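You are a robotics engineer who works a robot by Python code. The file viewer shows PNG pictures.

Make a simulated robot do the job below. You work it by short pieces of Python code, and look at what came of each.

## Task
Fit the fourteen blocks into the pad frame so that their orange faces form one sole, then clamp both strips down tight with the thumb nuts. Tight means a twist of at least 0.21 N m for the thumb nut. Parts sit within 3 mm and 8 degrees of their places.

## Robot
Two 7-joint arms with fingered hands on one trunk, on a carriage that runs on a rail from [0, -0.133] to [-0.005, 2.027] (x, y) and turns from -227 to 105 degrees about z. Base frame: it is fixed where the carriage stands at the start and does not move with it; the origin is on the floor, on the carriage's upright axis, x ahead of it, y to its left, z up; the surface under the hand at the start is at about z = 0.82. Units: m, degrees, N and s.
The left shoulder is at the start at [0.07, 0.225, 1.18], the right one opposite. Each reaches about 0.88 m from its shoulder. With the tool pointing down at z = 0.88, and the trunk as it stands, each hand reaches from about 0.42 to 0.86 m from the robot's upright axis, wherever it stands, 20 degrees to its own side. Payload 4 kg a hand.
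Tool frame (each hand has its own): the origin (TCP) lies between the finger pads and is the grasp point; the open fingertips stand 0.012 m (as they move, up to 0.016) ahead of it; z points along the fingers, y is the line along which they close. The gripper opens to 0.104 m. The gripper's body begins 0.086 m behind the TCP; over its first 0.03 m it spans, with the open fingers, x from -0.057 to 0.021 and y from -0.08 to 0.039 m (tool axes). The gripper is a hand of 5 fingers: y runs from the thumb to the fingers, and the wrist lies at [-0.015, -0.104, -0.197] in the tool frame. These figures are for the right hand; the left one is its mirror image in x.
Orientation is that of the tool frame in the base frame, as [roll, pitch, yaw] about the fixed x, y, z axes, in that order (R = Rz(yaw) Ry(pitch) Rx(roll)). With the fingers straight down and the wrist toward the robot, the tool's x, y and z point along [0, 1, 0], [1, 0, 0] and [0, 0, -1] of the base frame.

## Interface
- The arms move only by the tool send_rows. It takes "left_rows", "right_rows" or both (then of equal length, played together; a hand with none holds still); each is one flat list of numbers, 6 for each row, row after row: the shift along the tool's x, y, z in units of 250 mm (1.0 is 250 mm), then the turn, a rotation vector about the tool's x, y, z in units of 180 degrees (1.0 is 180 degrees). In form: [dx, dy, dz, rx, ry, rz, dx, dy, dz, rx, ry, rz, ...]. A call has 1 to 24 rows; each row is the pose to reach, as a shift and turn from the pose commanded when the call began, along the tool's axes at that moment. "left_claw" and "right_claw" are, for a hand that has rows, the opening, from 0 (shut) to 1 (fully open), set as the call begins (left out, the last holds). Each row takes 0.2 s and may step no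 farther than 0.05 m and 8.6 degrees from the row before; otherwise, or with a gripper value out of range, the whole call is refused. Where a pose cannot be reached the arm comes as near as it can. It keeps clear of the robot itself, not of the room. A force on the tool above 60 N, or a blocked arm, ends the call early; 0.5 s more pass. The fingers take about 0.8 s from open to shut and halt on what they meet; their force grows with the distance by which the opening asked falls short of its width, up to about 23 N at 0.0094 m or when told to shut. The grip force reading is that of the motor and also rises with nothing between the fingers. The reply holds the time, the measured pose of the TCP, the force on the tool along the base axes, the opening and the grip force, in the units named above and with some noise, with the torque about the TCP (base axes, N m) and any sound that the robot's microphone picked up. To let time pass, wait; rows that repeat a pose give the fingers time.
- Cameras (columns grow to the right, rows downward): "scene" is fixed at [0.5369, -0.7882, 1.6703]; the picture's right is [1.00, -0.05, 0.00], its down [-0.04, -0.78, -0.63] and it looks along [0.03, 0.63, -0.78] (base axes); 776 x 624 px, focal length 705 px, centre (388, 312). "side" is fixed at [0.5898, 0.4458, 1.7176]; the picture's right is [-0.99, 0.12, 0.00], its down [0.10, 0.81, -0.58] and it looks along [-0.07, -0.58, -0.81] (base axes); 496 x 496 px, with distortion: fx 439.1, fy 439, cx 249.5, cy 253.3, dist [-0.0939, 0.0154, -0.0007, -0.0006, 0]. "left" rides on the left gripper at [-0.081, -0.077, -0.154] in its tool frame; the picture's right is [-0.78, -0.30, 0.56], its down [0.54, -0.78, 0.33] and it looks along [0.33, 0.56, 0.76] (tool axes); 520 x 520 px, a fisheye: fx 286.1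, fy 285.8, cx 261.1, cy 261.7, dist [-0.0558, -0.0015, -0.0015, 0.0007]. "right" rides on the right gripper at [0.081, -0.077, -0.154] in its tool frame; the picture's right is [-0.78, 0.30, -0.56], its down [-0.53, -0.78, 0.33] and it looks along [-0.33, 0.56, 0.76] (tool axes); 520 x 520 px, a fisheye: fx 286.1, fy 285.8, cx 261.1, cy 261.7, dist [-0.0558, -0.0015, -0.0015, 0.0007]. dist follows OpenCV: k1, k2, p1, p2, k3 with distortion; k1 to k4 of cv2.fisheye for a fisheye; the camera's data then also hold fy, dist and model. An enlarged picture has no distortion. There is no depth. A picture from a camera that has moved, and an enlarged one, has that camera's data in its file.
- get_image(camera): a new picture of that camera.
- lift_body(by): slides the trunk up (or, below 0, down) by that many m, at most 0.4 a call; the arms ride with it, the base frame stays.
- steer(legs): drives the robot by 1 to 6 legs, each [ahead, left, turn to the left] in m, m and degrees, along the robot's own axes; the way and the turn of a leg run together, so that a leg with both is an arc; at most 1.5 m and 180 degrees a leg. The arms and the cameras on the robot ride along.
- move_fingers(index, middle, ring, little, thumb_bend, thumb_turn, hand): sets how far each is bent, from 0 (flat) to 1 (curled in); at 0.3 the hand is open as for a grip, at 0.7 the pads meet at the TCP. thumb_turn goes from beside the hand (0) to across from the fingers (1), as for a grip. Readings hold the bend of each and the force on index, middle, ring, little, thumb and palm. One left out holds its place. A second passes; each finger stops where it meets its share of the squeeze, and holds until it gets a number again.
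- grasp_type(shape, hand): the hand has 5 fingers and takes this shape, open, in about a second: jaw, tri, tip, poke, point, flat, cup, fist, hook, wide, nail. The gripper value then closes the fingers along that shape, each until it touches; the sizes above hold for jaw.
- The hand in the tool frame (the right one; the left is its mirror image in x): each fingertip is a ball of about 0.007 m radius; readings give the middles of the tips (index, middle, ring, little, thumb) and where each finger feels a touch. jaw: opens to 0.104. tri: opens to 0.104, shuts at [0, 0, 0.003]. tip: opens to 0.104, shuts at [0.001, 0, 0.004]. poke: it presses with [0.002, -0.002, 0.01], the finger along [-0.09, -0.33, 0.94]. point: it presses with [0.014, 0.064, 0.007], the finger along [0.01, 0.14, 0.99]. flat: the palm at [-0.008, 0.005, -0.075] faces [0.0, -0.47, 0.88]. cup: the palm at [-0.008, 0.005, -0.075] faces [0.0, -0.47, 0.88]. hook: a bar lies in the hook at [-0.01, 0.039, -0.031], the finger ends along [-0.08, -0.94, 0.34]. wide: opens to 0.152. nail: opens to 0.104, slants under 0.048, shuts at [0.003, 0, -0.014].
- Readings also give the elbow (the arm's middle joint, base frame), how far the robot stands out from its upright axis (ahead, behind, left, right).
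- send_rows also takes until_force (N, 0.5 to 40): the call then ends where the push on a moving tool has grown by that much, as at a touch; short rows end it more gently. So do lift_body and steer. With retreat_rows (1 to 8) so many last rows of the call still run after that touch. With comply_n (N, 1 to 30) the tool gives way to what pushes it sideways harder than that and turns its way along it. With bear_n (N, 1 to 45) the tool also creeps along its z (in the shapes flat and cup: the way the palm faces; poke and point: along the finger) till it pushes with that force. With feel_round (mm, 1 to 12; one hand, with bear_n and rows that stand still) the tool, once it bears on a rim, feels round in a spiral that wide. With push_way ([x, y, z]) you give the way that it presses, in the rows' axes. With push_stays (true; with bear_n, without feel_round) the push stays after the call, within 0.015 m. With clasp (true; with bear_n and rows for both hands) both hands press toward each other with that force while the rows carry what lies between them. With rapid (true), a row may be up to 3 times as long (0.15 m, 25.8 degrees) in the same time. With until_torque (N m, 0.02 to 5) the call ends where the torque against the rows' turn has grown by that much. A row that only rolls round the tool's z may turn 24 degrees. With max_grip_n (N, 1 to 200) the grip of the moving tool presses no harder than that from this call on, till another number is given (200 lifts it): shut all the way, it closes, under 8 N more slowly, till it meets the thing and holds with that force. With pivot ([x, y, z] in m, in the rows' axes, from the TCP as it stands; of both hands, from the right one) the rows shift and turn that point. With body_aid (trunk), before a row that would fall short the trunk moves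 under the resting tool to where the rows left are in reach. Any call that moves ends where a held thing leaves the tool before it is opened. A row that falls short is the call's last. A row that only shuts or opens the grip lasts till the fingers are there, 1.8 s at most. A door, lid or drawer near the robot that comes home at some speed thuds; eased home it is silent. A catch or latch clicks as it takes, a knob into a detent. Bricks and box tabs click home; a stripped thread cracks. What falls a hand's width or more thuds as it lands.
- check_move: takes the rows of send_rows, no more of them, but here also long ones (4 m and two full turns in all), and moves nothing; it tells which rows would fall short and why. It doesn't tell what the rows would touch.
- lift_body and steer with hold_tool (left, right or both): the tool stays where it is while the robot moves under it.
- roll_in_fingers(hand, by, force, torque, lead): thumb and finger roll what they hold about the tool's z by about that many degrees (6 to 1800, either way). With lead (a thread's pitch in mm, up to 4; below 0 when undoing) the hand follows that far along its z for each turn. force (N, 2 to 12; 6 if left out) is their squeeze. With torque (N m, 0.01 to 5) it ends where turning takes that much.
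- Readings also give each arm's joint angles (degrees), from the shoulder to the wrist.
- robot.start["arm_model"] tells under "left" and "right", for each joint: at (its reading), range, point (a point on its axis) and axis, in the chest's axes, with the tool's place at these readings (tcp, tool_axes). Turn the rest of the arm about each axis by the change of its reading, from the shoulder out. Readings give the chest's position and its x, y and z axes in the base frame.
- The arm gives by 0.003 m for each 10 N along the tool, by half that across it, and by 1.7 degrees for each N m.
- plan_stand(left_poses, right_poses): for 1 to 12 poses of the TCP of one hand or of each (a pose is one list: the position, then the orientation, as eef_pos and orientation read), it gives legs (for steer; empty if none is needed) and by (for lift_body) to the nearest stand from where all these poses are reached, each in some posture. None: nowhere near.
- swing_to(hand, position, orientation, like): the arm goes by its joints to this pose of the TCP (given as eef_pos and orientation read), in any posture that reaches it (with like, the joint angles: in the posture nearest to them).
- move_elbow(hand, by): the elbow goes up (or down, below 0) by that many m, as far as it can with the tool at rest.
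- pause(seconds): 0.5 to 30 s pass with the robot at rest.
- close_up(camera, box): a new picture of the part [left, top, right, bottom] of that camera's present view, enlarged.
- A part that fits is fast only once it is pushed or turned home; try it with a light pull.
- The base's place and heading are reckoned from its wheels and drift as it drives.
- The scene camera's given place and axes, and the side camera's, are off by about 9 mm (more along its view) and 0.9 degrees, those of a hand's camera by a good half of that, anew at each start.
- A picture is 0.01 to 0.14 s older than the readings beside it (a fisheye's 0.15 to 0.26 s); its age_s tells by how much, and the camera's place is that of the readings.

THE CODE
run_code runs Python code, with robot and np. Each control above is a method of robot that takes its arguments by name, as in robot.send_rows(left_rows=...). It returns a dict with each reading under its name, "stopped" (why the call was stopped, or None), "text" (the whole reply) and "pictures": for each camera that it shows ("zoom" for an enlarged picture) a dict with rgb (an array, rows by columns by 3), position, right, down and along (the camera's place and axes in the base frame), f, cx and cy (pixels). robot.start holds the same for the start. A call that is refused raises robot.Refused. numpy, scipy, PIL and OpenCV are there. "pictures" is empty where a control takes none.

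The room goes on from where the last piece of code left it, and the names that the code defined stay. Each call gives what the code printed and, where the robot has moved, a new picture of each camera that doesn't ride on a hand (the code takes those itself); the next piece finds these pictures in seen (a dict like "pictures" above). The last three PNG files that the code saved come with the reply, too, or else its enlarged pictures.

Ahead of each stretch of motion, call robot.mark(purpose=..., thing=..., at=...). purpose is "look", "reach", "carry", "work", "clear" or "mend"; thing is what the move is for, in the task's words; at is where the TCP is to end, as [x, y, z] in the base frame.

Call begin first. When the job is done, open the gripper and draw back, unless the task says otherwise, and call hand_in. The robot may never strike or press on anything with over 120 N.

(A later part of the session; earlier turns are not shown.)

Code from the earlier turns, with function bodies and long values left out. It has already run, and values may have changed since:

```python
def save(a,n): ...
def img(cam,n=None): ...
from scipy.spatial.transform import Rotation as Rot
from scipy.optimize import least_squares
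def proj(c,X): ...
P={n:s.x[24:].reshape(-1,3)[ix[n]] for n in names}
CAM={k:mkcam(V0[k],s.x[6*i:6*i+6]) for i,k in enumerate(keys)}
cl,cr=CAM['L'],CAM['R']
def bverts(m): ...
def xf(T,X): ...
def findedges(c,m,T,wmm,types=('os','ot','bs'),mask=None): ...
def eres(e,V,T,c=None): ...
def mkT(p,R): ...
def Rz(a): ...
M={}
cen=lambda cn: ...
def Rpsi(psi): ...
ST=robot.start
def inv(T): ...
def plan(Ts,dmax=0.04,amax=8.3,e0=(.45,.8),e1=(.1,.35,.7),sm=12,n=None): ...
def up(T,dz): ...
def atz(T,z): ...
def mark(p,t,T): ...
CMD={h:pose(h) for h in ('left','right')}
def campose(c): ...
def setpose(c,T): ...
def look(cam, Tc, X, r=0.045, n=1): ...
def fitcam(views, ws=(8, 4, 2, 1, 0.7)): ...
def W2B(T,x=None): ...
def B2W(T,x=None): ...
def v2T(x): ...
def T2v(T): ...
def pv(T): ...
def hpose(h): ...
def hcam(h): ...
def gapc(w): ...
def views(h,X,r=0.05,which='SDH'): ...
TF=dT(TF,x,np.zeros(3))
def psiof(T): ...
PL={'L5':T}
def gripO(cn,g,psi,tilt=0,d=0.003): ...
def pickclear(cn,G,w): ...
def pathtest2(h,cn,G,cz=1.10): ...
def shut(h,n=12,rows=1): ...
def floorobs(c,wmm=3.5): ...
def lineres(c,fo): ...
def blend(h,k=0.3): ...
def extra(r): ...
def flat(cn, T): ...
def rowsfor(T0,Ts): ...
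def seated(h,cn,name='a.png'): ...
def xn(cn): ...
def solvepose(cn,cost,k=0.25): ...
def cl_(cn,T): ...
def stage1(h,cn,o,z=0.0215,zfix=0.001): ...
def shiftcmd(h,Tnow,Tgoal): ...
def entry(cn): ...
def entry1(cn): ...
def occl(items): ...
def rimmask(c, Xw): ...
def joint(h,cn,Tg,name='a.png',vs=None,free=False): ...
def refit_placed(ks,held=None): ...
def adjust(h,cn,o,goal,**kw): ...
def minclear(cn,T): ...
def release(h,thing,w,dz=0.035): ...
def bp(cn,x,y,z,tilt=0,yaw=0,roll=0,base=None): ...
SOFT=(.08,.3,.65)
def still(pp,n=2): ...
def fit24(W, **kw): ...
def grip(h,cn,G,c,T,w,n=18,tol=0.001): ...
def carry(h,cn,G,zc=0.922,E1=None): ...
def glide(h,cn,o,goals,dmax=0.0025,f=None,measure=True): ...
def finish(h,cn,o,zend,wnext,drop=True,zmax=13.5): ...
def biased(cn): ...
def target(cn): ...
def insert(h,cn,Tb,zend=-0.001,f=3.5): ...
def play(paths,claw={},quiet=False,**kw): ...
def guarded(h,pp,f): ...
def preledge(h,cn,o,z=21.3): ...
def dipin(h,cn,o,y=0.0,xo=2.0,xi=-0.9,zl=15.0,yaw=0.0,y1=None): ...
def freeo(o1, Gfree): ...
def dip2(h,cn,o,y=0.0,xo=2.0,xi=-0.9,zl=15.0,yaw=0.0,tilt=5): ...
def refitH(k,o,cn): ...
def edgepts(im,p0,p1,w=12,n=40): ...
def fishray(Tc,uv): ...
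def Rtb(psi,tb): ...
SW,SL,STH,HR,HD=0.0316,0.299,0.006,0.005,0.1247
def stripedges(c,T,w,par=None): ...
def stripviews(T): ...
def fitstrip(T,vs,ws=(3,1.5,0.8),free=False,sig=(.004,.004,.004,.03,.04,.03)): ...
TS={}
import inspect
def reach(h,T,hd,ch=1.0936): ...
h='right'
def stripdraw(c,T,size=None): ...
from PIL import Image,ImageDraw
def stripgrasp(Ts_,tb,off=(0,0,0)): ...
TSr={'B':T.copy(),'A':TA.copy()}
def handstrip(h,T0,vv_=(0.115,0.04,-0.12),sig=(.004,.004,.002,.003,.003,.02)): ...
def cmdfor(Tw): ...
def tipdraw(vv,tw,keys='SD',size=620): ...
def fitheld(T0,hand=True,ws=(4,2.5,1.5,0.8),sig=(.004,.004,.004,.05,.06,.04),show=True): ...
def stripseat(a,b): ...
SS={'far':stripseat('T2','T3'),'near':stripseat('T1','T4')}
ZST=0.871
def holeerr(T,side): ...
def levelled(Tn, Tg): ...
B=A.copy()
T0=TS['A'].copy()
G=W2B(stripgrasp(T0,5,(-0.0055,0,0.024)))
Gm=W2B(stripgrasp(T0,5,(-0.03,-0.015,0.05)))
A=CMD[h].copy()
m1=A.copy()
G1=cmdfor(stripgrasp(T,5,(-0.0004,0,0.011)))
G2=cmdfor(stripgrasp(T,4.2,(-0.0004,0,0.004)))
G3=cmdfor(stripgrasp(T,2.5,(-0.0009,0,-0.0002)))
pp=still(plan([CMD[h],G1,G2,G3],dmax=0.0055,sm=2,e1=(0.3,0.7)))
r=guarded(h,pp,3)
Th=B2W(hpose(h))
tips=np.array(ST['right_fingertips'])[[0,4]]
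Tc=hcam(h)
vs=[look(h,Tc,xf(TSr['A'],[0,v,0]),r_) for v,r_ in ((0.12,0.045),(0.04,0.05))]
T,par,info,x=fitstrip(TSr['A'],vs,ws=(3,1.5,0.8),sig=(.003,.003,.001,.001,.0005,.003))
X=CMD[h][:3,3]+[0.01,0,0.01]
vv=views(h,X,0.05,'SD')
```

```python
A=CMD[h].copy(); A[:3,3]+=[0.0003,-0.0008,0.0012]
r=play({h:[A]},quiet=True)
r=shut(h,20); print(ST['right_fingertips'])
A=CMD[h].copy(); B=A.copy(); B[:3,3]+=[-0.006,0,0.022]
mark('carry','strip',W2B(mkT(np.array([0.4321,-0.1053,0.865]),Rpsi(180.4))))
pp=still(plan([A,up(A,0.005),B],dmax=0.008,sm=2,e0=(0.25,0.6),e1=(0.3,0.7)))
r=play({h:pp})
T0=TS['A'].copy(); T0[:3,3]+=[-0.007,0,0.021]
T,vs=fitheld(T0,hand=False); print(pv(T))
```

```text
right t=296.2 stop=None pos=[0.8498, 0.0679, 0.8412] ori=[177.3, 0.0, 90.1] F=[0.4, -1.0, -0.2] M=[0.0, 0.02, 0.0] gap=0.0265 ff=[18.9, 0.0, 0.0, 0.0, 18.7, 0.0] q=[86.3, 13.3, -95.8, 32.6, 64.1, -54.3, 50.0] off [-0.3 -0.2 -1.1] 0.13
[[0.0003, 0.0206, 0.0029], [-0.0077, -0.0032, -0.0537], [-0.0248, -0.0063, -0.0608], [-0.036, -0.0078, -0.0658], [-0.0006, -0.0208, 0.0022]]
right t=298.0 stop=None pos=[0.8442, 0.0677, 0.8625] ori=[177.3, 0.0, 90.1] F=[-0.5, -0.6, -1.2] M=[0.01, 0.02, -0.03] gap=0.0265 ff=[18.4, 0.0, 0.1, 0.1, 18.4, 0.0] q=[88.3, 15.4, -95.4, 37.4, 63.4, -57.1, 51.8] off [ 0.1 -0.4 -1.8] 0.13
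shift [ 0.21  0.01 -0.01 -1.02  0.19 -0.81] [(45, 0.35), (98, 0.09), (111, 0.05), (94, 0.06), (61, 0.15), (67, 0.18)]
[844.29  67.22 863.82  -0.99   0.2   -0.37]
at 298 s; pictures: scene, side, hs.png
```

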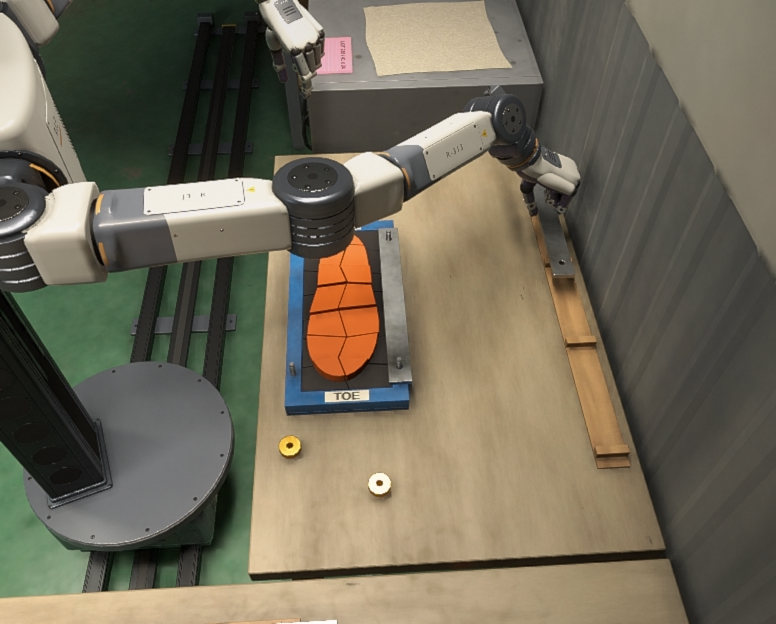

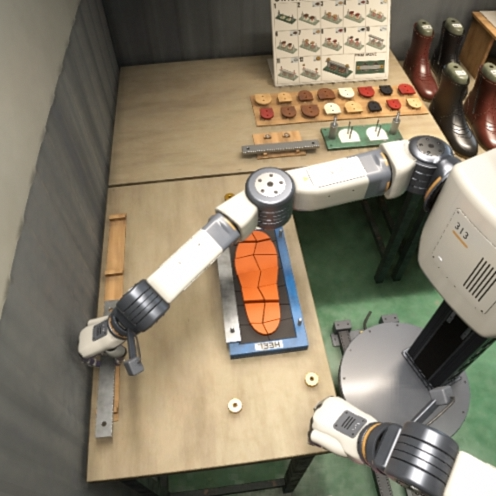

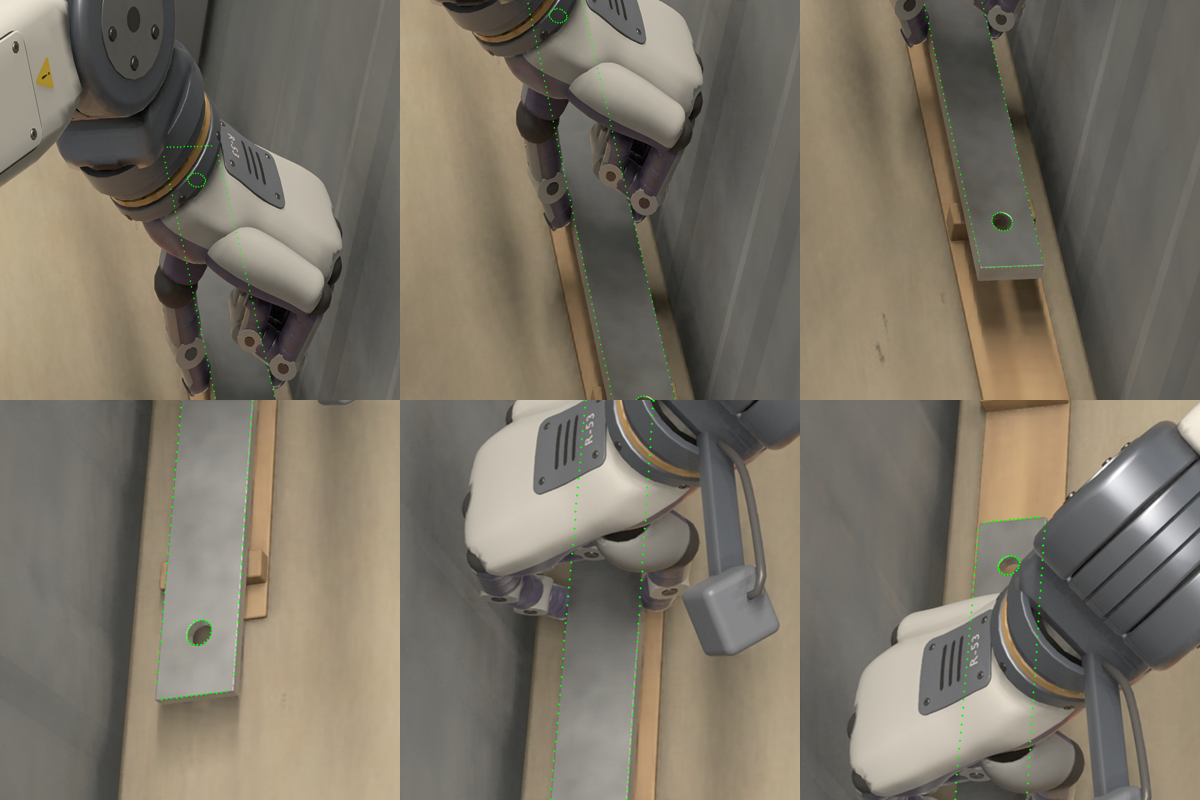

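```python
F180=mkT(np.zeros(3),Rz(np.pi))
goal=atz(SS['near']@F180,ZST+0.008+0.011)
A=CMD[h].copy(); B=shiftcmd(h,T,goal)
dpsi=(psiof(B)-psiof(A))%360; res=Rot.from_matrix((Rz(np.radians(dpsi))@A[:3,:3]).T@B[:3,:3]).as_rotvec(); print(dpsi,np.degrees(res))
def mid(sp,sr,z):
    p=A[:3,3]*(1-sp)+B[:3,3]*sp; p[2]=z
    return mkT(p,Rz(np.radians(dpsi*sr))@A[:3,:3]@Rot.from_rotvec(res*sr).as_matrix())
Wp=[A,mid(0.06,0.02,0.89),mid(0.2,0.12,0.91),mid(0.4,0.3,0.915),mid(0.6,0.5,0.915),mid(0.78,0.7,0.915),mid(0.92,0.87,0.912),mid(0.99,0.985,0.902),B]
pp=still(plan(Wp,dmax=0.026,amax=8.0,e0=(0.2,0.45,0.75),e1=(0.06,0.18,0.35,0.55,0.8)),3); print(len(pp))
G_=inv(B2W(A))@T
for T_ in pp:
    E_=xf(B2W(T_)@G_,[[a*SW/2,b*SL/2,-0.008] for a in(1,-1) for b in (1,-1)])
    print(np.round(T_[:3,3],3),round(psiof(T_)),'xmax',round(E_[:,0].max(),3),'zmin',round(E_[:,2].min(),3))
rr=robot.check_move(right_rows=rowsfor(A,pp[1:-3:2]+[B,up(B,-0.03)])); print(rr['text'][:700] if 'every' in rr['text'][:700] else [l for l in rr['text'].split('\n') if 'row' in l or 'reach' in l])
```

```text
180.67910397388377 [-0.23024866  1.06448628 -0.00210465]
32
[0.841 0.067 0.867] 1 xmax 0.857 zmin 0.857
[0.833 0.063 0.875] 2 xmax 0.852 zmin 0.865
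[0.82  0.058 0.888] 4 xmax 0.845 zmin 0.877
[0.798 0.049 0.897] 10 xmax 0.84 zmin 0.887
[0.776 0.04  0.905] 17 xmax 0.835 zmin 0.895
[0.754 0.031 0.91 ] 25 xmax 0.83 zmin 0.9
[0.734 0.023 0.912] 33 xmax 0.827 zmin 0.901
[0.714 0.014 0.913] 41 xmax 0.823 zmin 0.903
[0.694 0.006 0.914] 48 xmax 0.816 zmin 0.904
[ 0.675 -0.002  0.915] 56 xmax 0.808 zmin 0.905
[ 0.657 -0.009  0.915] 64 xmax 0.798 zmin 0.905
[ 0.639 -0.016  0.915] 72 xmax 0.786 zmin 0.905
[ 0.622 -0.024  0.915] 80 xmax 0.771 zmin 0.905
[ 0.604 -0.031  0.915] 88 xmax 0.753 zmin 0.905
[ 0.587 -0.038  0.915] 95 xmax 0.737 zmin 0.906
[ 0.571 -0.044  0.915] 103 xmax 0.72 zmin 0.906
[ 0.555 -0.051  0.915] 111 xmax 0.7 zmin 0.906
[ 0.539 -0.058  0.915] 119 xmax 0.677 zmin 0.906
[ 0.523 -0.064  0.915] 127 xmax 0.652 zmin 0.906
[ 0.508 -0.07   0.914] 135 xmax 0.626 zmin 0.905
[ 0.494 -0.076  0.913] 142 xmax 0.598 zmin 0.905
[ 0.479 -0.082  0.913] 150 xmax 0.567 zmin 0.904
[ 0.465 -0.088  0.911] 158 xmax 0.536 zmin 0.903
[ 0.454 -0.093  0.908] 166 xmax 0.506 zmin 0.899
[ 0.445 -0.096  0.905] 172 xmax 0.482 zmin 0.897
[ 0.439 -0.099  0.902] 176 xmax 0.465 zmin 0.893
[ 0.435 -0.1    0.896] 179 xmax 0.454 zmin 0.887
[ 0.433 -0.101  0.892] -180 xmax 0.449 zmin 0.883
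[ 0.433 -0.101  0.89 ] -179 xmax 0.449 zmin 0.882
[ 0.433 -0.101  0.89 ] -179 xmax 0.449 zmin 0.882
[ 0.433 -0.101  0.89 ] -179 xmax 0.449 zmin 0.882
[ 0.433 -0.101  0.89 ] -179 xmax 0.449 zmin 0.882
every row is in reach
right fingertips at the last pose, as now bent (base frame): [[0.412, -0.101, 0.859], [0.437, -0.092, 0.919], [0.439, -0.075, 0.926], [0.44, -0.063, 0.93], [0.453, -0.101, 0.858]]
at 298 s; pictures: scene, side
```

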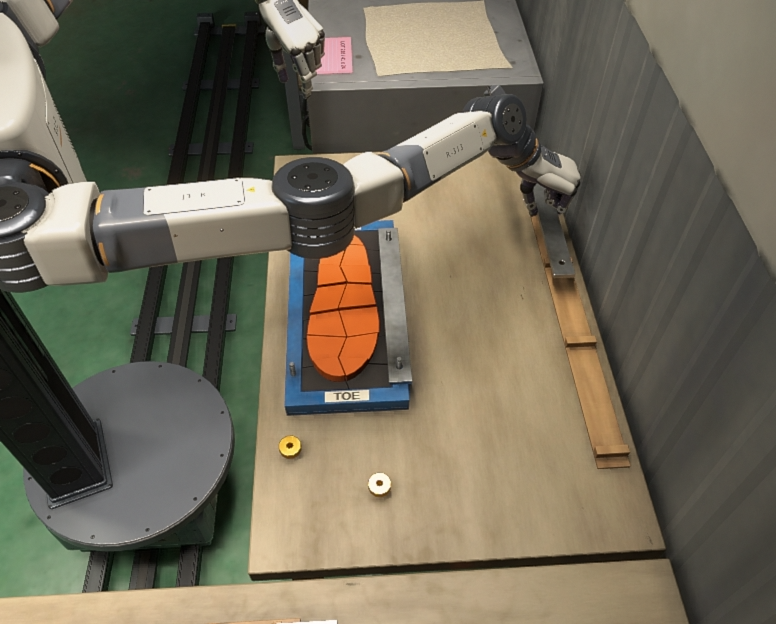

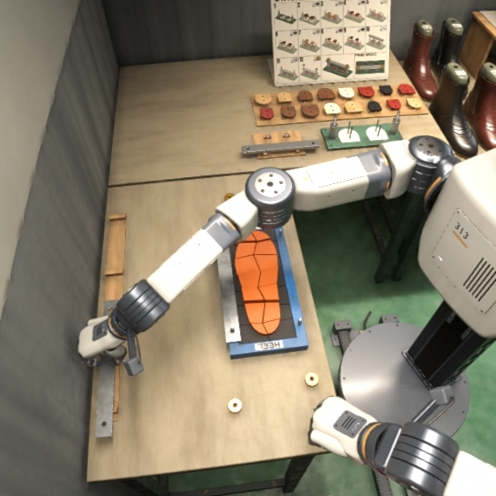

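```python
dr=np.r_[4,[8.4]*20,5.5,2.5,0.7]; sr=np.cumsum(dr)/dr.sum()
dp=np.r_[12,20,[24]*8,np.linspace(23,13,10),9,5,2,0.5]; sp=np.cumsum(dp)/dp.sum()
zz=np.r_[A[2,3]+0.011,A[2,3]+0.025,0.902,0.909,0.913,[0.915]*13,0.914,0.911,0.906,0.899,0.893,B[2,3]]
pp=[mid(a,b,z) for a,b,z in zip(sp,sr,zz)]; print(len(pp))
xm=[xf(B2W(T_)@G_,[[a*SW/2,b*SL/2,-0.008] for a in(1,-1) for b in (1,-1)])[:,0].max() for T_ in pp]; print(np.round(xm[:8],3))
assert max(xm)<0.875
r=play({h:pp})
T,vs=fitheld(goal,hand=False,ws=(6,4,2.5,1.5,0.8)); print(holeerr(T,'near'), np.round(Rot.from_matrix(T[:3,:3]@Rz(np.pi)).as_euler('xyz',degrees=True),2))
img('right','r0.png')
```

```text
24
[0.858 0.86  0.856 0.852 0.845 0.837 0.826 0.812]
right t=303.2 stop=None pos=[0.4312, -0.1016, 0.8919] ori=[176.8, -1.1, -89.3] F=[-0.1, 0.5, -1.9] M=[-0.01, -0.04, 0.03] gap=0.0261 ff=[18.9, 0.1, 0.0, 0.0, 18.9, 0.0] q=[80.8, 56.3, -80.4, 108.4, 124.5, -105.8, -102.4] off [-1.4 -0.2  1.7] 0.39
shift [-0.58 -0.27 -0.62  0.97 -0.39  0.84] [(14, 0.41), (19, 0.11), (32, 0.27), (77, 0.11), (86, 0.06), (106, 0.05)]
[[-2.4 -0.1 12.6]
 [ 1.3 -0.1  8.8]] [ 0.97 -0.4   1.19]
at 303 s; pictures: scene, side, hs.png, r0.png
```

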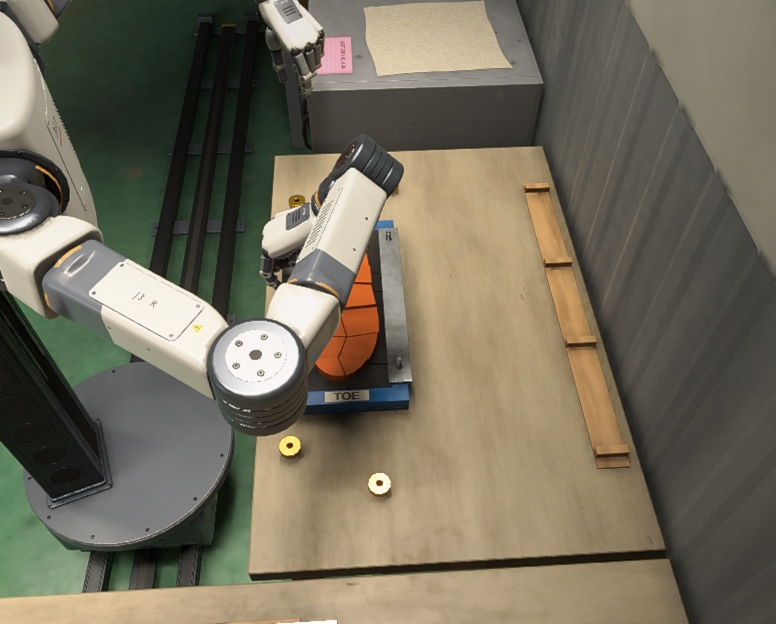

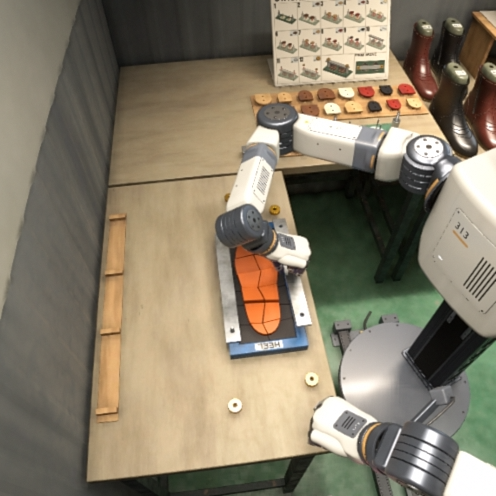

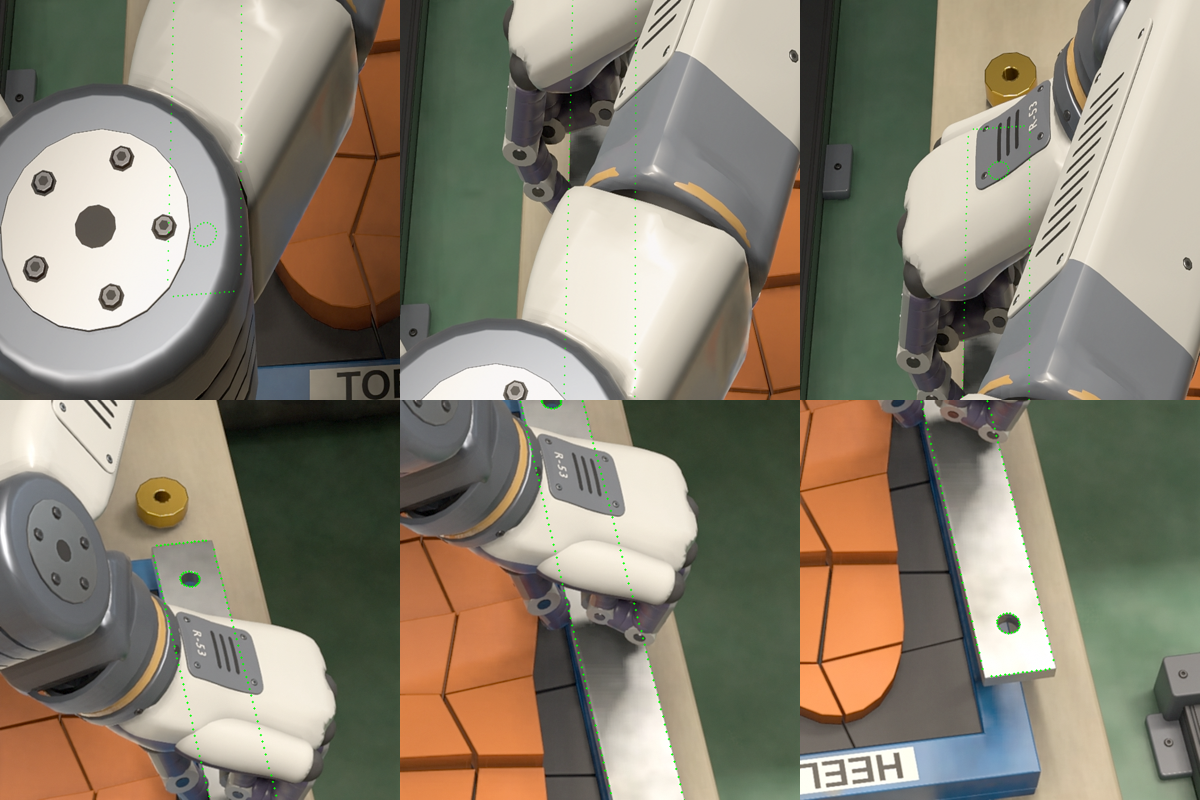

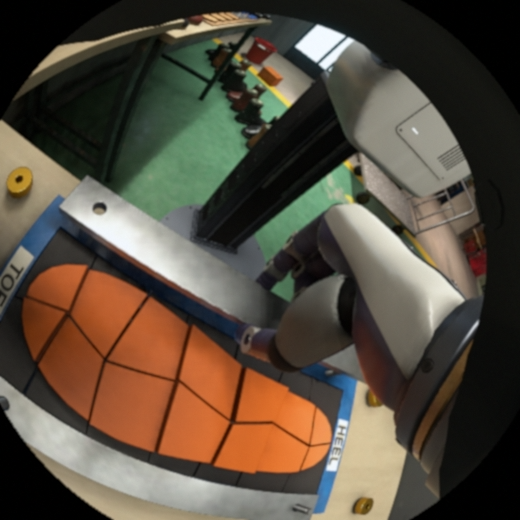

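```python
import types
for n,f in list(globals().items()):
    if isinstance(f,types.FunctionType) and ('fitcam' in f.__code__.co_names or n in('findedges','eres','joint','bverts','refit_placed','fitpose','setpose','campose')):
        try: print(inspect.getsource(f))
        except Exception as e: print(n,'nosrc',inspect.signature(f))
import dis
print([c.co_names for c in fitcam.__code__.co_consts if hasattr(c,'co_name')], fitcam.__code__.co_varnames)
print(list(PL.keys()))
img('left','l0.png')
```

```text
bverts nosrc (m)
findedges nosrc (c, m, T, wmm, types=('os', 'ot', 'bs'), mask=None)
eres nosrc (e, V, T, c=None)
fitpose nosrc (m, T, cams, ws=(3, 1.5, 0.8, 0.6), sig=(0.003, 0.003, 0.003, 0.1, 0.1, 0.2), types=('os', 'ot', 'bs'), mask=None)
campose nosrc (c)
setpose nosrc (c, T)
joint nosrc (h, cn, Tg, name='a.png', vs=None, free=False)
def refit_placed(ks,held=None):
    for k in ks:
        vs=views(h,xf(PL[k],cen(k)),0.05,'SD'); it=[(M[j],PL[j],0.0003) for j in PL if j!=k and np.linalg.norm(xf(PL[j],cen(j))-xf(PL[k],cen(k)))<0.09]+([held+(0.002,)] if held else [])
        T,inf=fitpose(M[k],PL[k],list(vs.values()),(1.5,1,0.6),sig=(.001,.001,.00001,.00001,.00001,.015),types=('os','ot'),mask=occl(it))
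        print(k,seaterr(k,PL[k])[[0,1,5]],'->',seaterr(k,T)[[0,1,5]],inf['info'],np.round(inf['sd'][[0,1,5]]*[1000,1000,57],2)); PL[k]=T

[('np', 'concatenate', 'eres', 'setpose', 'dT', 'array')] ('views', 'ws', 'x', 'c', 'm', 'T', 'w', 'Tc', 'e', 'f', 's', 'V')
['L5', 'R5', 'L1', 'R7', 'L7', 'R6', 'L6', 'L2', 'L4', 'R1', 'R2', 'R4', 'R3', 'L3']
at 303 s; pictures: l0.png
```

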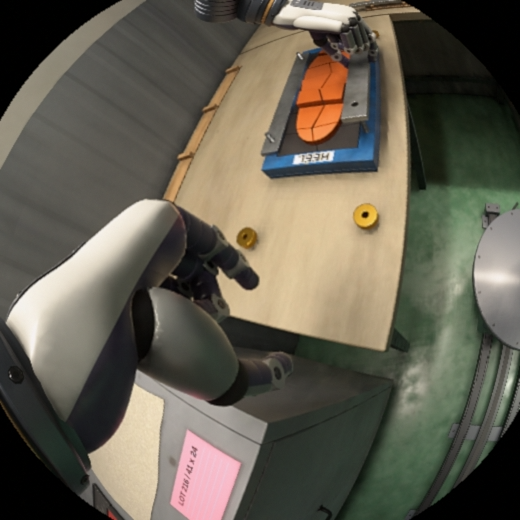

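```python
def camfix(hh,pts,r_=0.07,ws=(4,2,1,0.7),sig=(.003,.003,.003,.01,.01,.01),show=None,Tc0=None,items=None):
    Tc0=hcam(hh) if Tc0 is None else Tc0
    cs=[look(hh,Tc0,X,r_) for X in pts]; c0=xf(inv(Tc0),np.mean(pts,0)); x=np.zeros(6)
    rel=[inv(Tc0)@campose(c) for c in cs]
    Tx=lambda x: Tc0@v2T(x)
    for w in ws:
        es=[]
        for c,rl,X in zip(cs,rel,pts):
            cc=setpose(c,Tx(x)@rl)
            for k in PL:
                if np.linalg.norm((xf(PL[k],cen(k))-X)[:2])<r_*1.0:
                    it=[(M[j],PL[j],0.0003) for j in PL if j!=k and np.linalg.norm(xf(PL[j],cen(j))-xf(PL[k],cen(k)))<0.09]
                    e=findedges(cc,M[k],PL[k],w,types=('os','ot'),mask=occl(it)); es.append((e,bverts(M[k]),PL[k],c,rl))
        def f(x,sp=False):
            r=np.concatenate([eres(e,V,T_,setpose(c,Tx(x)@rl)) for e,V,T_,c,rl in es])
            return r if sp else np.r_[r/0.2,x/np.array(sig)]
        x=least_squares(f,x,loss='cauchy',f_scale=max(0.8,1.3*w),x_scale=[1e-3]*3+[.005]*3).x
    r=f(x,True); print(hh,'cam shift',np.round(x*[1e3,1e3,1e3,57.3,57.3,57.3],2),len(r),round(float(np.median(abs(r))),2))
    return Tx(x)
c=look('right',hcam('right'),xf(TF,[0,-0.06,0.03]),0.07)
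print(np.round(T2v(inv(hcam('right'))@campose(c)),4), setpose(c,campose(c)) is c)
e=findedges(c,M['L6'],PL['L6'],3,types=('os','ot')); print(type(e), e.keys() if isinstance(e,dict) else len(e)); print(np.round(eres(e,bverts(M['L6']),PL['L6'],c),2))
```

```text
[-0.  0.  0. -0.  0. -0.] False
<class 'dict'> dict_keys(['c', 'I', 'J', 't', 'Y', 'q', 'n', 'ppm', 'tot'])
[-0.46 -0.47 -0.41 -0.39 -0.41 -0.4  -0.31 -0.25 -0.16 -0.17 -0.21 -0.19]
at 303 s; pictures: 898_zoom.png
```

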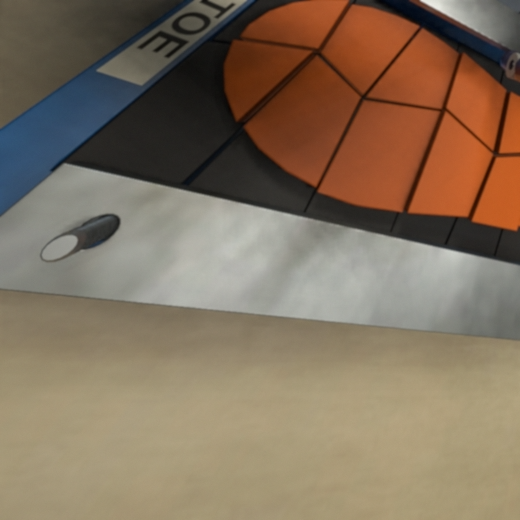

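```python
def nearfit(T0,ws=(2.5,1.5,0.8),show=True):
    Tr=camfix('right',[xf(TF,[0,v,0.03]) for v in (-0.075,0.0,0.075)],0.06)
    vs=[look('side',campose(CAM['D']),xf(T0,[0,v,0]),0.045) for v in (0.12,-0.06,-0.12)]
    vs+=[look('right',Tr,xf(T0,[0,v,0]),0.045) for v in (0.115,0.04)]
    T,par,info,x=fitstrip(T0,vs,ws=ws,sig=(.004,.004,.004,.05,.06,.04)); print('shift',np.round(x[:6]*[1e3,1e3,1e3,57.3,57.3,57.3],2),info)
    print(holeerr(T,'near'), np.round(Rot.from_matrix(T[:3,:3]@Rz(np.pi)).as_euler('xyz',degrees=True),2))
    return T,vs
T1_,vs=nearfit(T)
Tl_=camfix('left',[xf(TF,[0,v,0.03]) for v in (0.04,0.085)],0.06,sig=(.003,.003,.003,.006,.006,.006))
cl=look('left',Tl_,np.array(P['T1'])+[0,-0.01,0.005],0.04)
def studdraw(c,T_,ks,size=400):
    im=Image.fromarray(stripdraw(c,T_)); d=ImageDraw.Draw(im)
    for k in ks:
        for dz in (0,-0.0256):
            for a in np.arange(0,6.28,0.5):
                u=proj(c,(np.array(P[k])+[0.004*np.cos(a),0.004*np.sin(a),dz])[None])[0]; d.ellipse([u[0]-1,u[1]-1,u[0]+1,u[1]+1],fill=(255,0,0))
    return np.array(im.resize((size,size)))
save(np.vstack([np.hstack([studdraw(c,T1_,('T1','T4')) for c in vs[:3]]),np.hstack([studdraw(c,T1_,('T1','T4')) for c in vs[3:]+[cl]])]),'hs.png')
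T2_,par,info,x=fitstrip(T1_,vs+[cl],ws=(1.5,0.8),sig=(.004,.004,.004,.05,.06,.04)); print(info); print(holeerr(T2_,'near'))
```

```text
Traceback (most recent call last):
  File "code116", line 8, in <module>
    T1_,vs=nearfit(T)
           ~~~~~~~^^^
  File "code116", line 2, in nearfit
    Tr=camfix('right',[xf(TF,[0,v,0.03]) for v in (-0.075,0.0,0.075)],0.06)
  File "code115", line 17, in camfix
    x=least_squares(f,x,loss='cauchy',f_scale=max(0.8,1.3*w),x_scale=[1e-3]*3+[.005]*3).x
      ~~~~~~~~~~~~~^^^^^^^^^^^^^^^^^^^^^^^^^^^^^^^^^^^^^^^^^^^^^^^^^^^^^^^^^^^^^^^^^^^^
  File "code115", line 15, in f
    r=np.concatenate([eres(e,V,T_,setpose(c,Tx(x)@rl)) for e,V,T_,c,rl in es])
                      ~~~~^^^^^^^^^^^^^^^^^^^^^^^^^^^^
TypeError: 'NoneType' object is not subscriptable
at 303 s; pictures: 899_zoom.png, 900_zoom.png, 901_zoom.png
```

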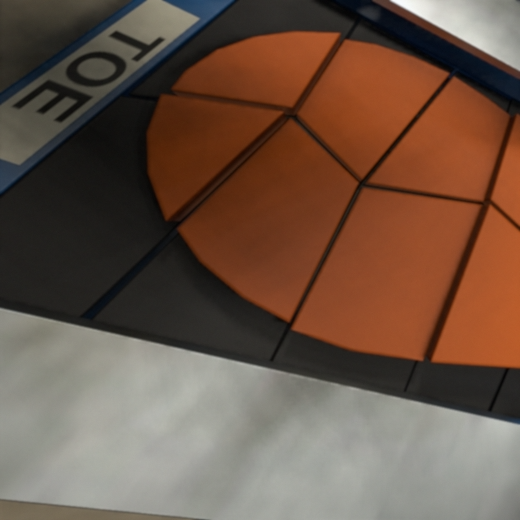

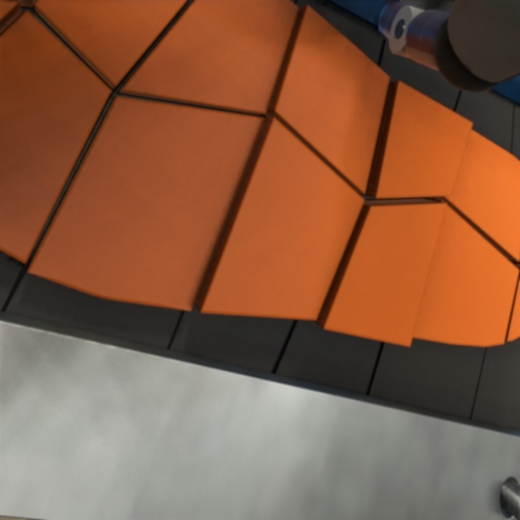

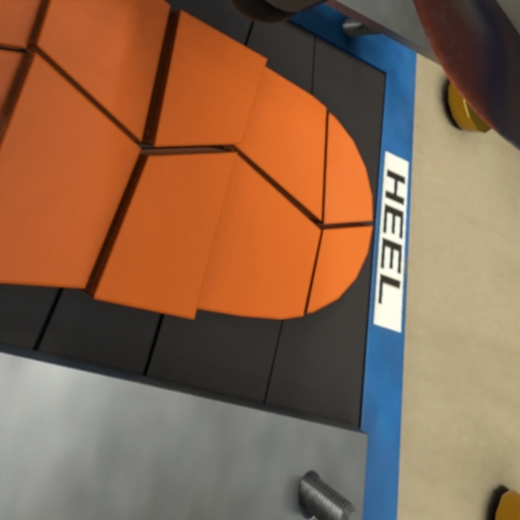

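```python
src=inspect.getsource(camfix).replace("; es.append((e,bverts(M[k]),PL[k],c,rl))","\n                    if e is not None: es.append((e,bverts(M[k]),PL[k],c,rl))")
exec(src)
T1_,vs=nearfit(T)
Tl_=camfix('left',[xf(TF,[0,v,0.03]) for v in (0.04,0.085)],0.06,sig=(.003,.003,.003,.006,.006,.006))
cl=look('left',Tl_,np.array(P['T1'])+[0,-0.01,0.005],0.04)
def studdraw(c,T_,ks,size=400):
    im=Image.fromarray(stripdraw(c,T_)); d=ImageDraw.Draw(im)
    for k in ks:
        for dz in (0,-0.0256):
            for a in np.arange(0,6.28,0.5):
                u=proj(c,(np.array(P[k])+[0.004*np.cos(a),0.004*np.sin(a),dz])[None])[0]; d.ellipse([u[0]-1,u[1]-1,u[0]+1,u[1]+1],fill=(255,0,0))
    return np.array(im.resize((size,size)))
save(np.vstack([np.hstack([studdraw(c,T1_,('T1','T4')) for c in vs[:3]]),np.hstack([studdraw(c,T1_,('T1','T4')) for c in vs[3:]+[cl]])]),'hs.png')
T2_,par,info,x=fitstrip(T1_,vs+[cl],ws=(1.5,0.8),sig=(.004,.004,.004,.05,.06,.04)); print(info); print(holeerr(T2_,'near'))
```

```text
right cam shift [ 0.34  0.72 -0.54  0.04  0.25  0.09] 383 0.07
shift [ 0.42  1.16  1.67  0.36  0.24 -0.01] [(75, 0.36), (112, 0.09), (101, 0.06), (75, 0.14), (48, 0.09)]
[[-1.9  1.  15.1]
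 [ 1.7  1.1  9.7]] [ 1.33 -0.17  1.17]
left cam shift [-3.52  2.49  0.33  0.28  0.53 -0.2 ] 437 0.1
[(75, 0.35), (112, 0.09), (101, 0.07), (75, 0.16), (48, 0.09), (45, 1.11)]
[[-1.8  1.3 15.5]
 [ 1.9  1.3 10.1]]
at 303 s; pictures: hs.png
```

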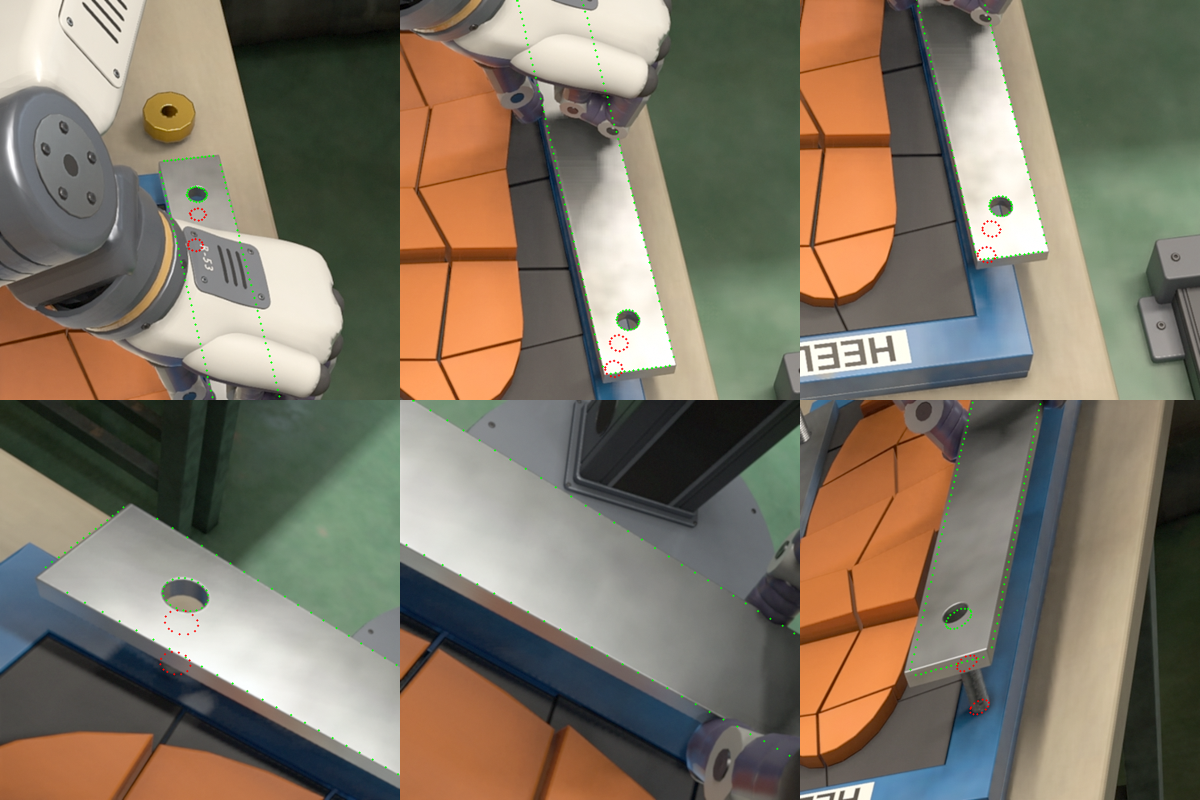

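```python
T=T2_.copy()
goal=atz(SS['near']@F180,ZST+0.008+0.004)
B=shiftcmd(h,T,goal)
pp=still(plan([CMD[h],B],dmax=0.003,amax=0.6,e0=(0.6,),e1=(0.5,)),3); print(len(pp))
r=play({h:pp})
def nearall(T0):
    T1_,vs=nearfit(T0)
    cl=look('left',Tl_,np.array(P['T1'])+[0,-0.01,0.003],0.03)
    T2_,par,info,x=fitstrip(T1_,vs+[cl],ws=(2.5,1.5,0.8),sig=(.004,.004,.004,.05,.06,.04)); print(info); print(holeerr(T2_,'near'))
    save(np.vstack([np.hstack([studdraw(c,T2_,('T1','T4')) for c in vs[:3]]),np.hstack([studdraw(c,T2_,('T1','T4')) for c in vs[3:]+[cl]])]),'hs.png')
    return T2_,vs+[cl]
T,vs=nearall(goal)
```

```text
7
right t=304.6 stop=None pos=[0.4315, -0.1019, 0.8825] ori=[176.8, -2.3, -90.2] F=[-0.5, 0.9, -2.2] M=[0.03, -0.01, -0.04] gap=0.0261 ff=[18.8, 0.0, 0.0, 0.0, 18.9, 0.1] q=[79.9, 56.1, -81.0, 108.1, 123.4, -105.5, -101.8] off [-1.1  0.7  0.8] 0.25
right cam shift [-1.36  0.87  0.36  0.11  0.18 -0.07] 379 0.07
shift [-0.07 -1.07 -0.96 -0.37  0.35  0.12] [(76, 0.09), (111, 0.1), (99, 0.05), (77, 0.13), (50, 0.09)]
[[-0.4 -1.1  2.4]
 [ 0.2 -1.1  4.3]] [-0.37  0.35  0.48]
[(78, 0.12), (110, 0.08), (99, 0.08), (77, 0.12), (50, 0.1), (113, 0.09)]
[[-0.4 -1.   2.2]
 [ 0.3 -1.1  4.5]]
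at 305 s; pictures: scene, side, hs.png
```

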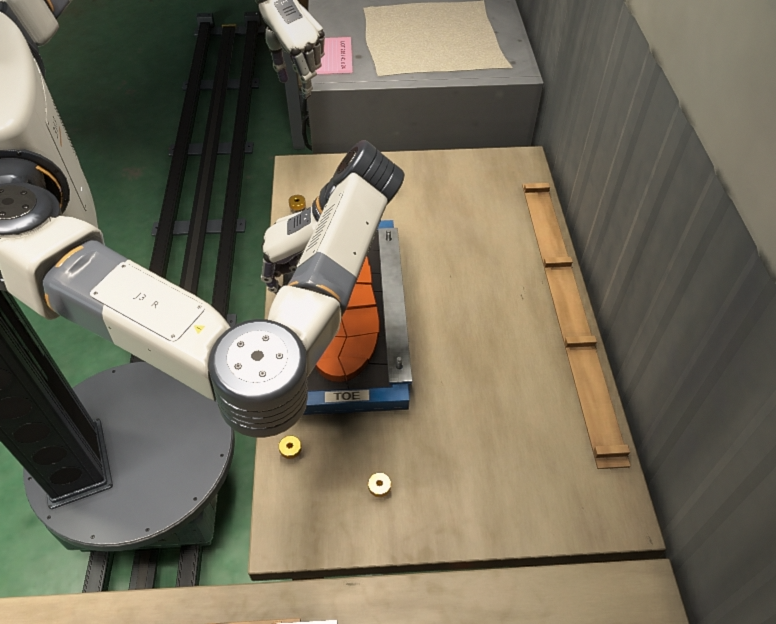

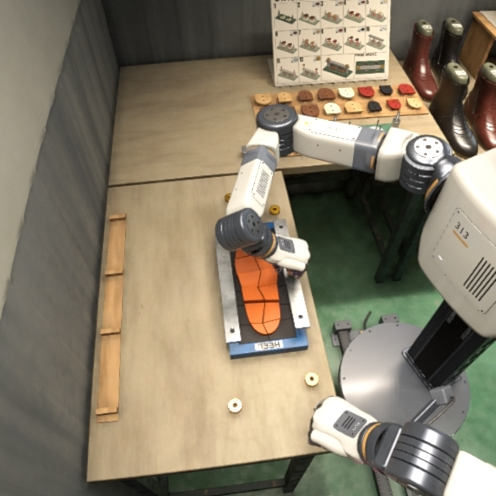

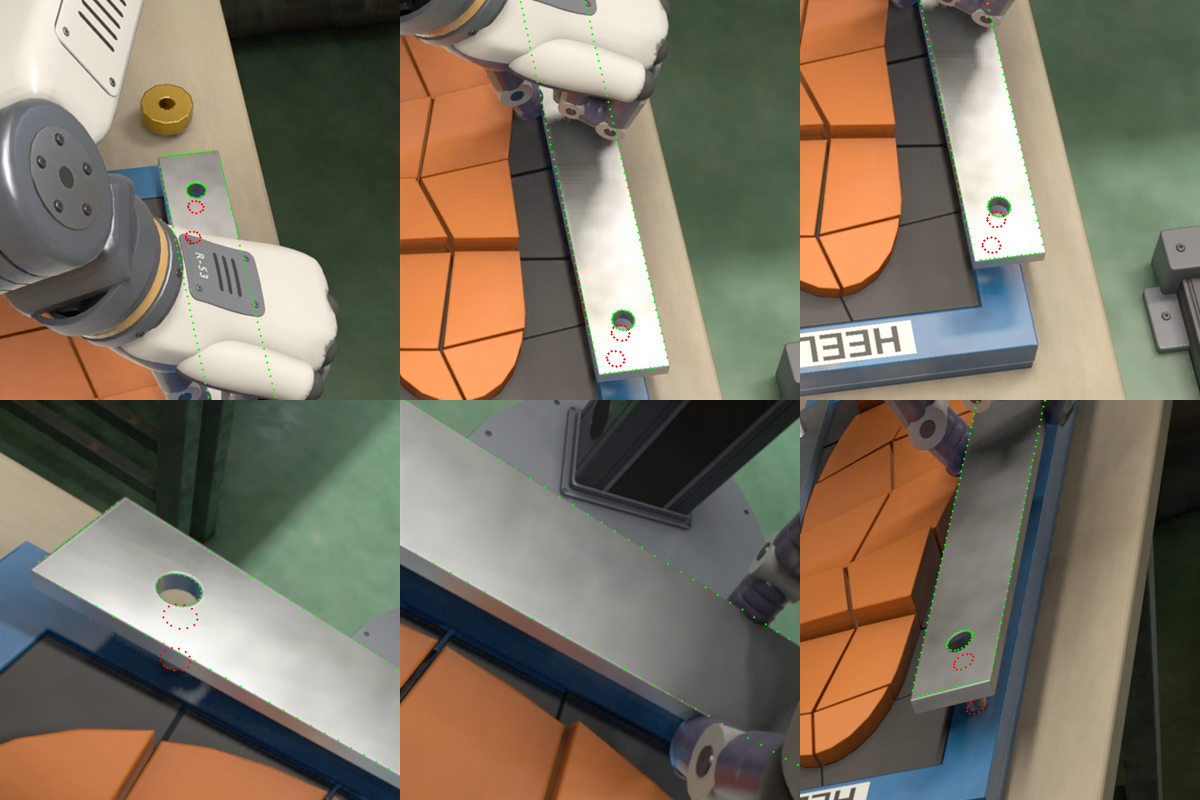

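```python
g1=atz(SS['near']@F180,ZST+0.008+0.002); g2=atz(g1,ZST+0.008-0.005)
e=Rot.from_matrix(T[:3,:3]@Rz(np.pi)).as_euler('xyz'); Tn=mkT(T[:3,3],Rot.from_euler('xyz',[e[0]*0.6,0,e[2]]).as_matrix()@Rz(np.pi))
B1=shiftcmd(h,Tn,g1)
pp=[B1]+[up(B1,-0.0014*k) for k in (0.4,1,2,3,4,5)]; pp=still(pp,2)
r=guarded(h,pp,2.5)
T,vs=nearall(g2)
```

```text
right t=306.6 stop=None pos=[0.4326, -0.1021, 0.8726] ori=[176.8, -2.3, -90.2] F=[1.0, -0.2, -2.0] M=[0.0, -0.03, 0.03] gap=0.0262 ff=[18.8, 0.1, 0.1, 0.0, 18.8, 0.0] q=[79.0, 55.9, -81.3, 107.8, 122.4, -105.0, -102.4] off [ 0.3 -0.7 -1.3] 0.19
right cam shift [-0.36  0.95 -0.08  0.15  0.05 -0.11] 370 0.08
shift [ 0.61 -0.51 -0.98 -0.26  0.43  0.23] [(80, 0.36), (112, 0.07), (98, 0.06), (77, 0.08), (51, 0.06)]
[[ 0.  -0.5 -6.4]
 [ 1.1 -0.6 -4.9]] [-0.25  0.43  0.59]
[(82, 0.36), (112, 0.07), (98, 0.09), (79, 0.1), (50, 0.11), (115, 0.12)]
[[ 0.3 -0.2 -5.6]
 [ 1.3 -0.2 -4.6]]
at 307 s; pictures: scene, side, hs.png
```

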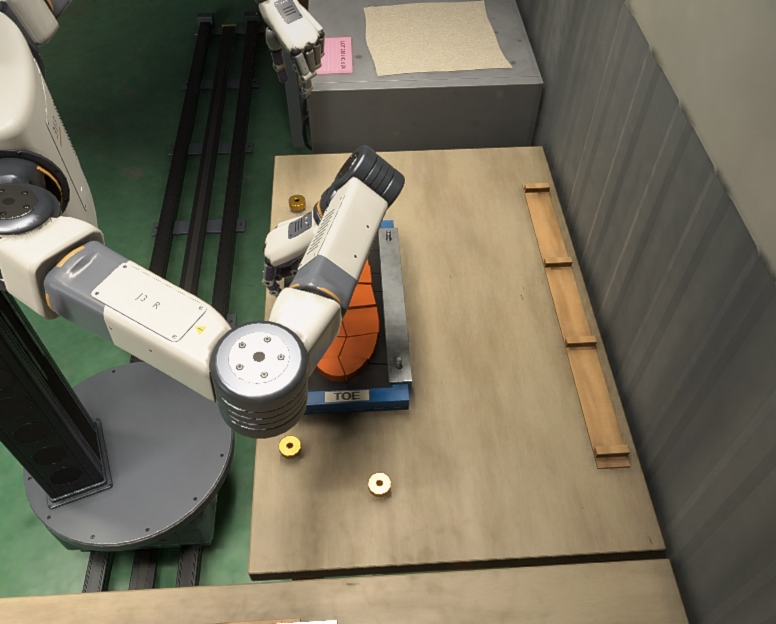

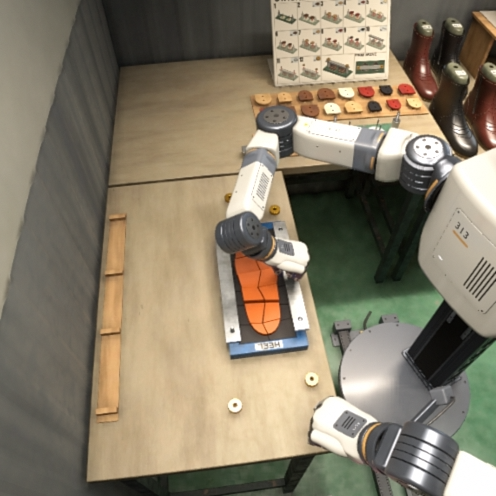

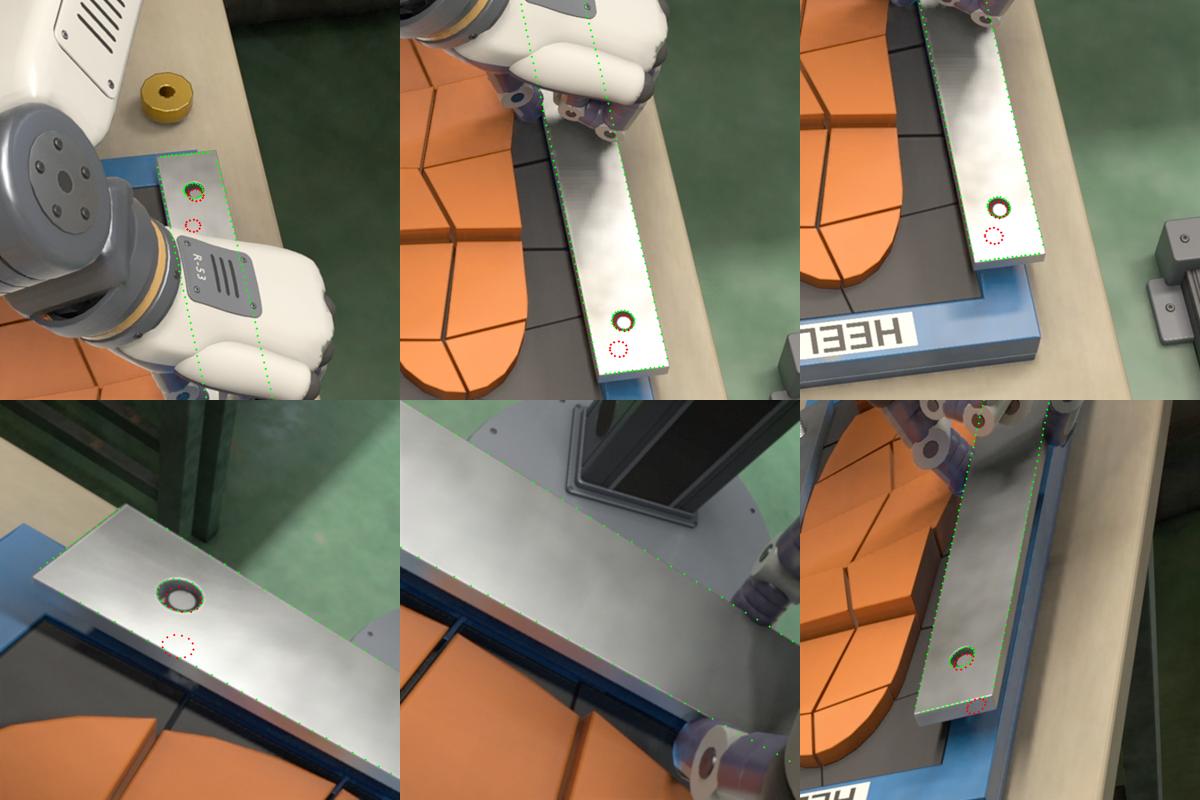

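```python
A=CMD[h].copy(); A[0,3]-=0.0007; z0=ST['right_eef_pos'][2]
pp=[up(A,-0.0015*k) for k in range(1,11)]
r=guarded(h,pp,2.5); dz=ST['right_eef_pos'][2]-z0; print(dz)
g=up(T,dz)
T,vs=nearall(g)
```

```text
right t=309.0 stop=stopped in row 9 (right hand): the force on the tool changed by as much as was asked; the commanded pose now lies on the row's line, as far along as the tool got pos=[0.4311, -0.1002, 0.864] ori=[176.9, -2.3, -90.3] F=[-0.3, -0.6, -2.8] M=[-0.02, -0.01, -0.01] gap=0.0261 ff=[19.3, 0.0, 0.1, 0.0, 20.1, 0.1] q=[77.9, 55.7, -81.5, 107.6, 121.3, -104.2, -102.9] off [-0.6  1.4  5.5] 0.18
-0.008600000000000052
right cam shift [ 0.42  0.84 -0.56  0.   -0.11 -0.17] 353 0.1
shift [-1.07  0.81 -1.39  0.34 -0.13  0.21] [(79, 0.47), (110, 0.08), (99, 0.08), (73, 0.05), (49, 0.05)]
[[ -1.2   0.7 -14.9]
 [  0.7   0.6 -15.3]] [ 0.18 -0.18  0.8 ]
[(81, 0.45), (110, 0.06), (99, 0.08), (75, 0.08), (50, 0.07), (120, 0.11)]
[[ -1.2   0.7 -14.7]
 [  0.8   0.7 -15.2]]
at 309 s; pictures: scene, side, hs.png
```

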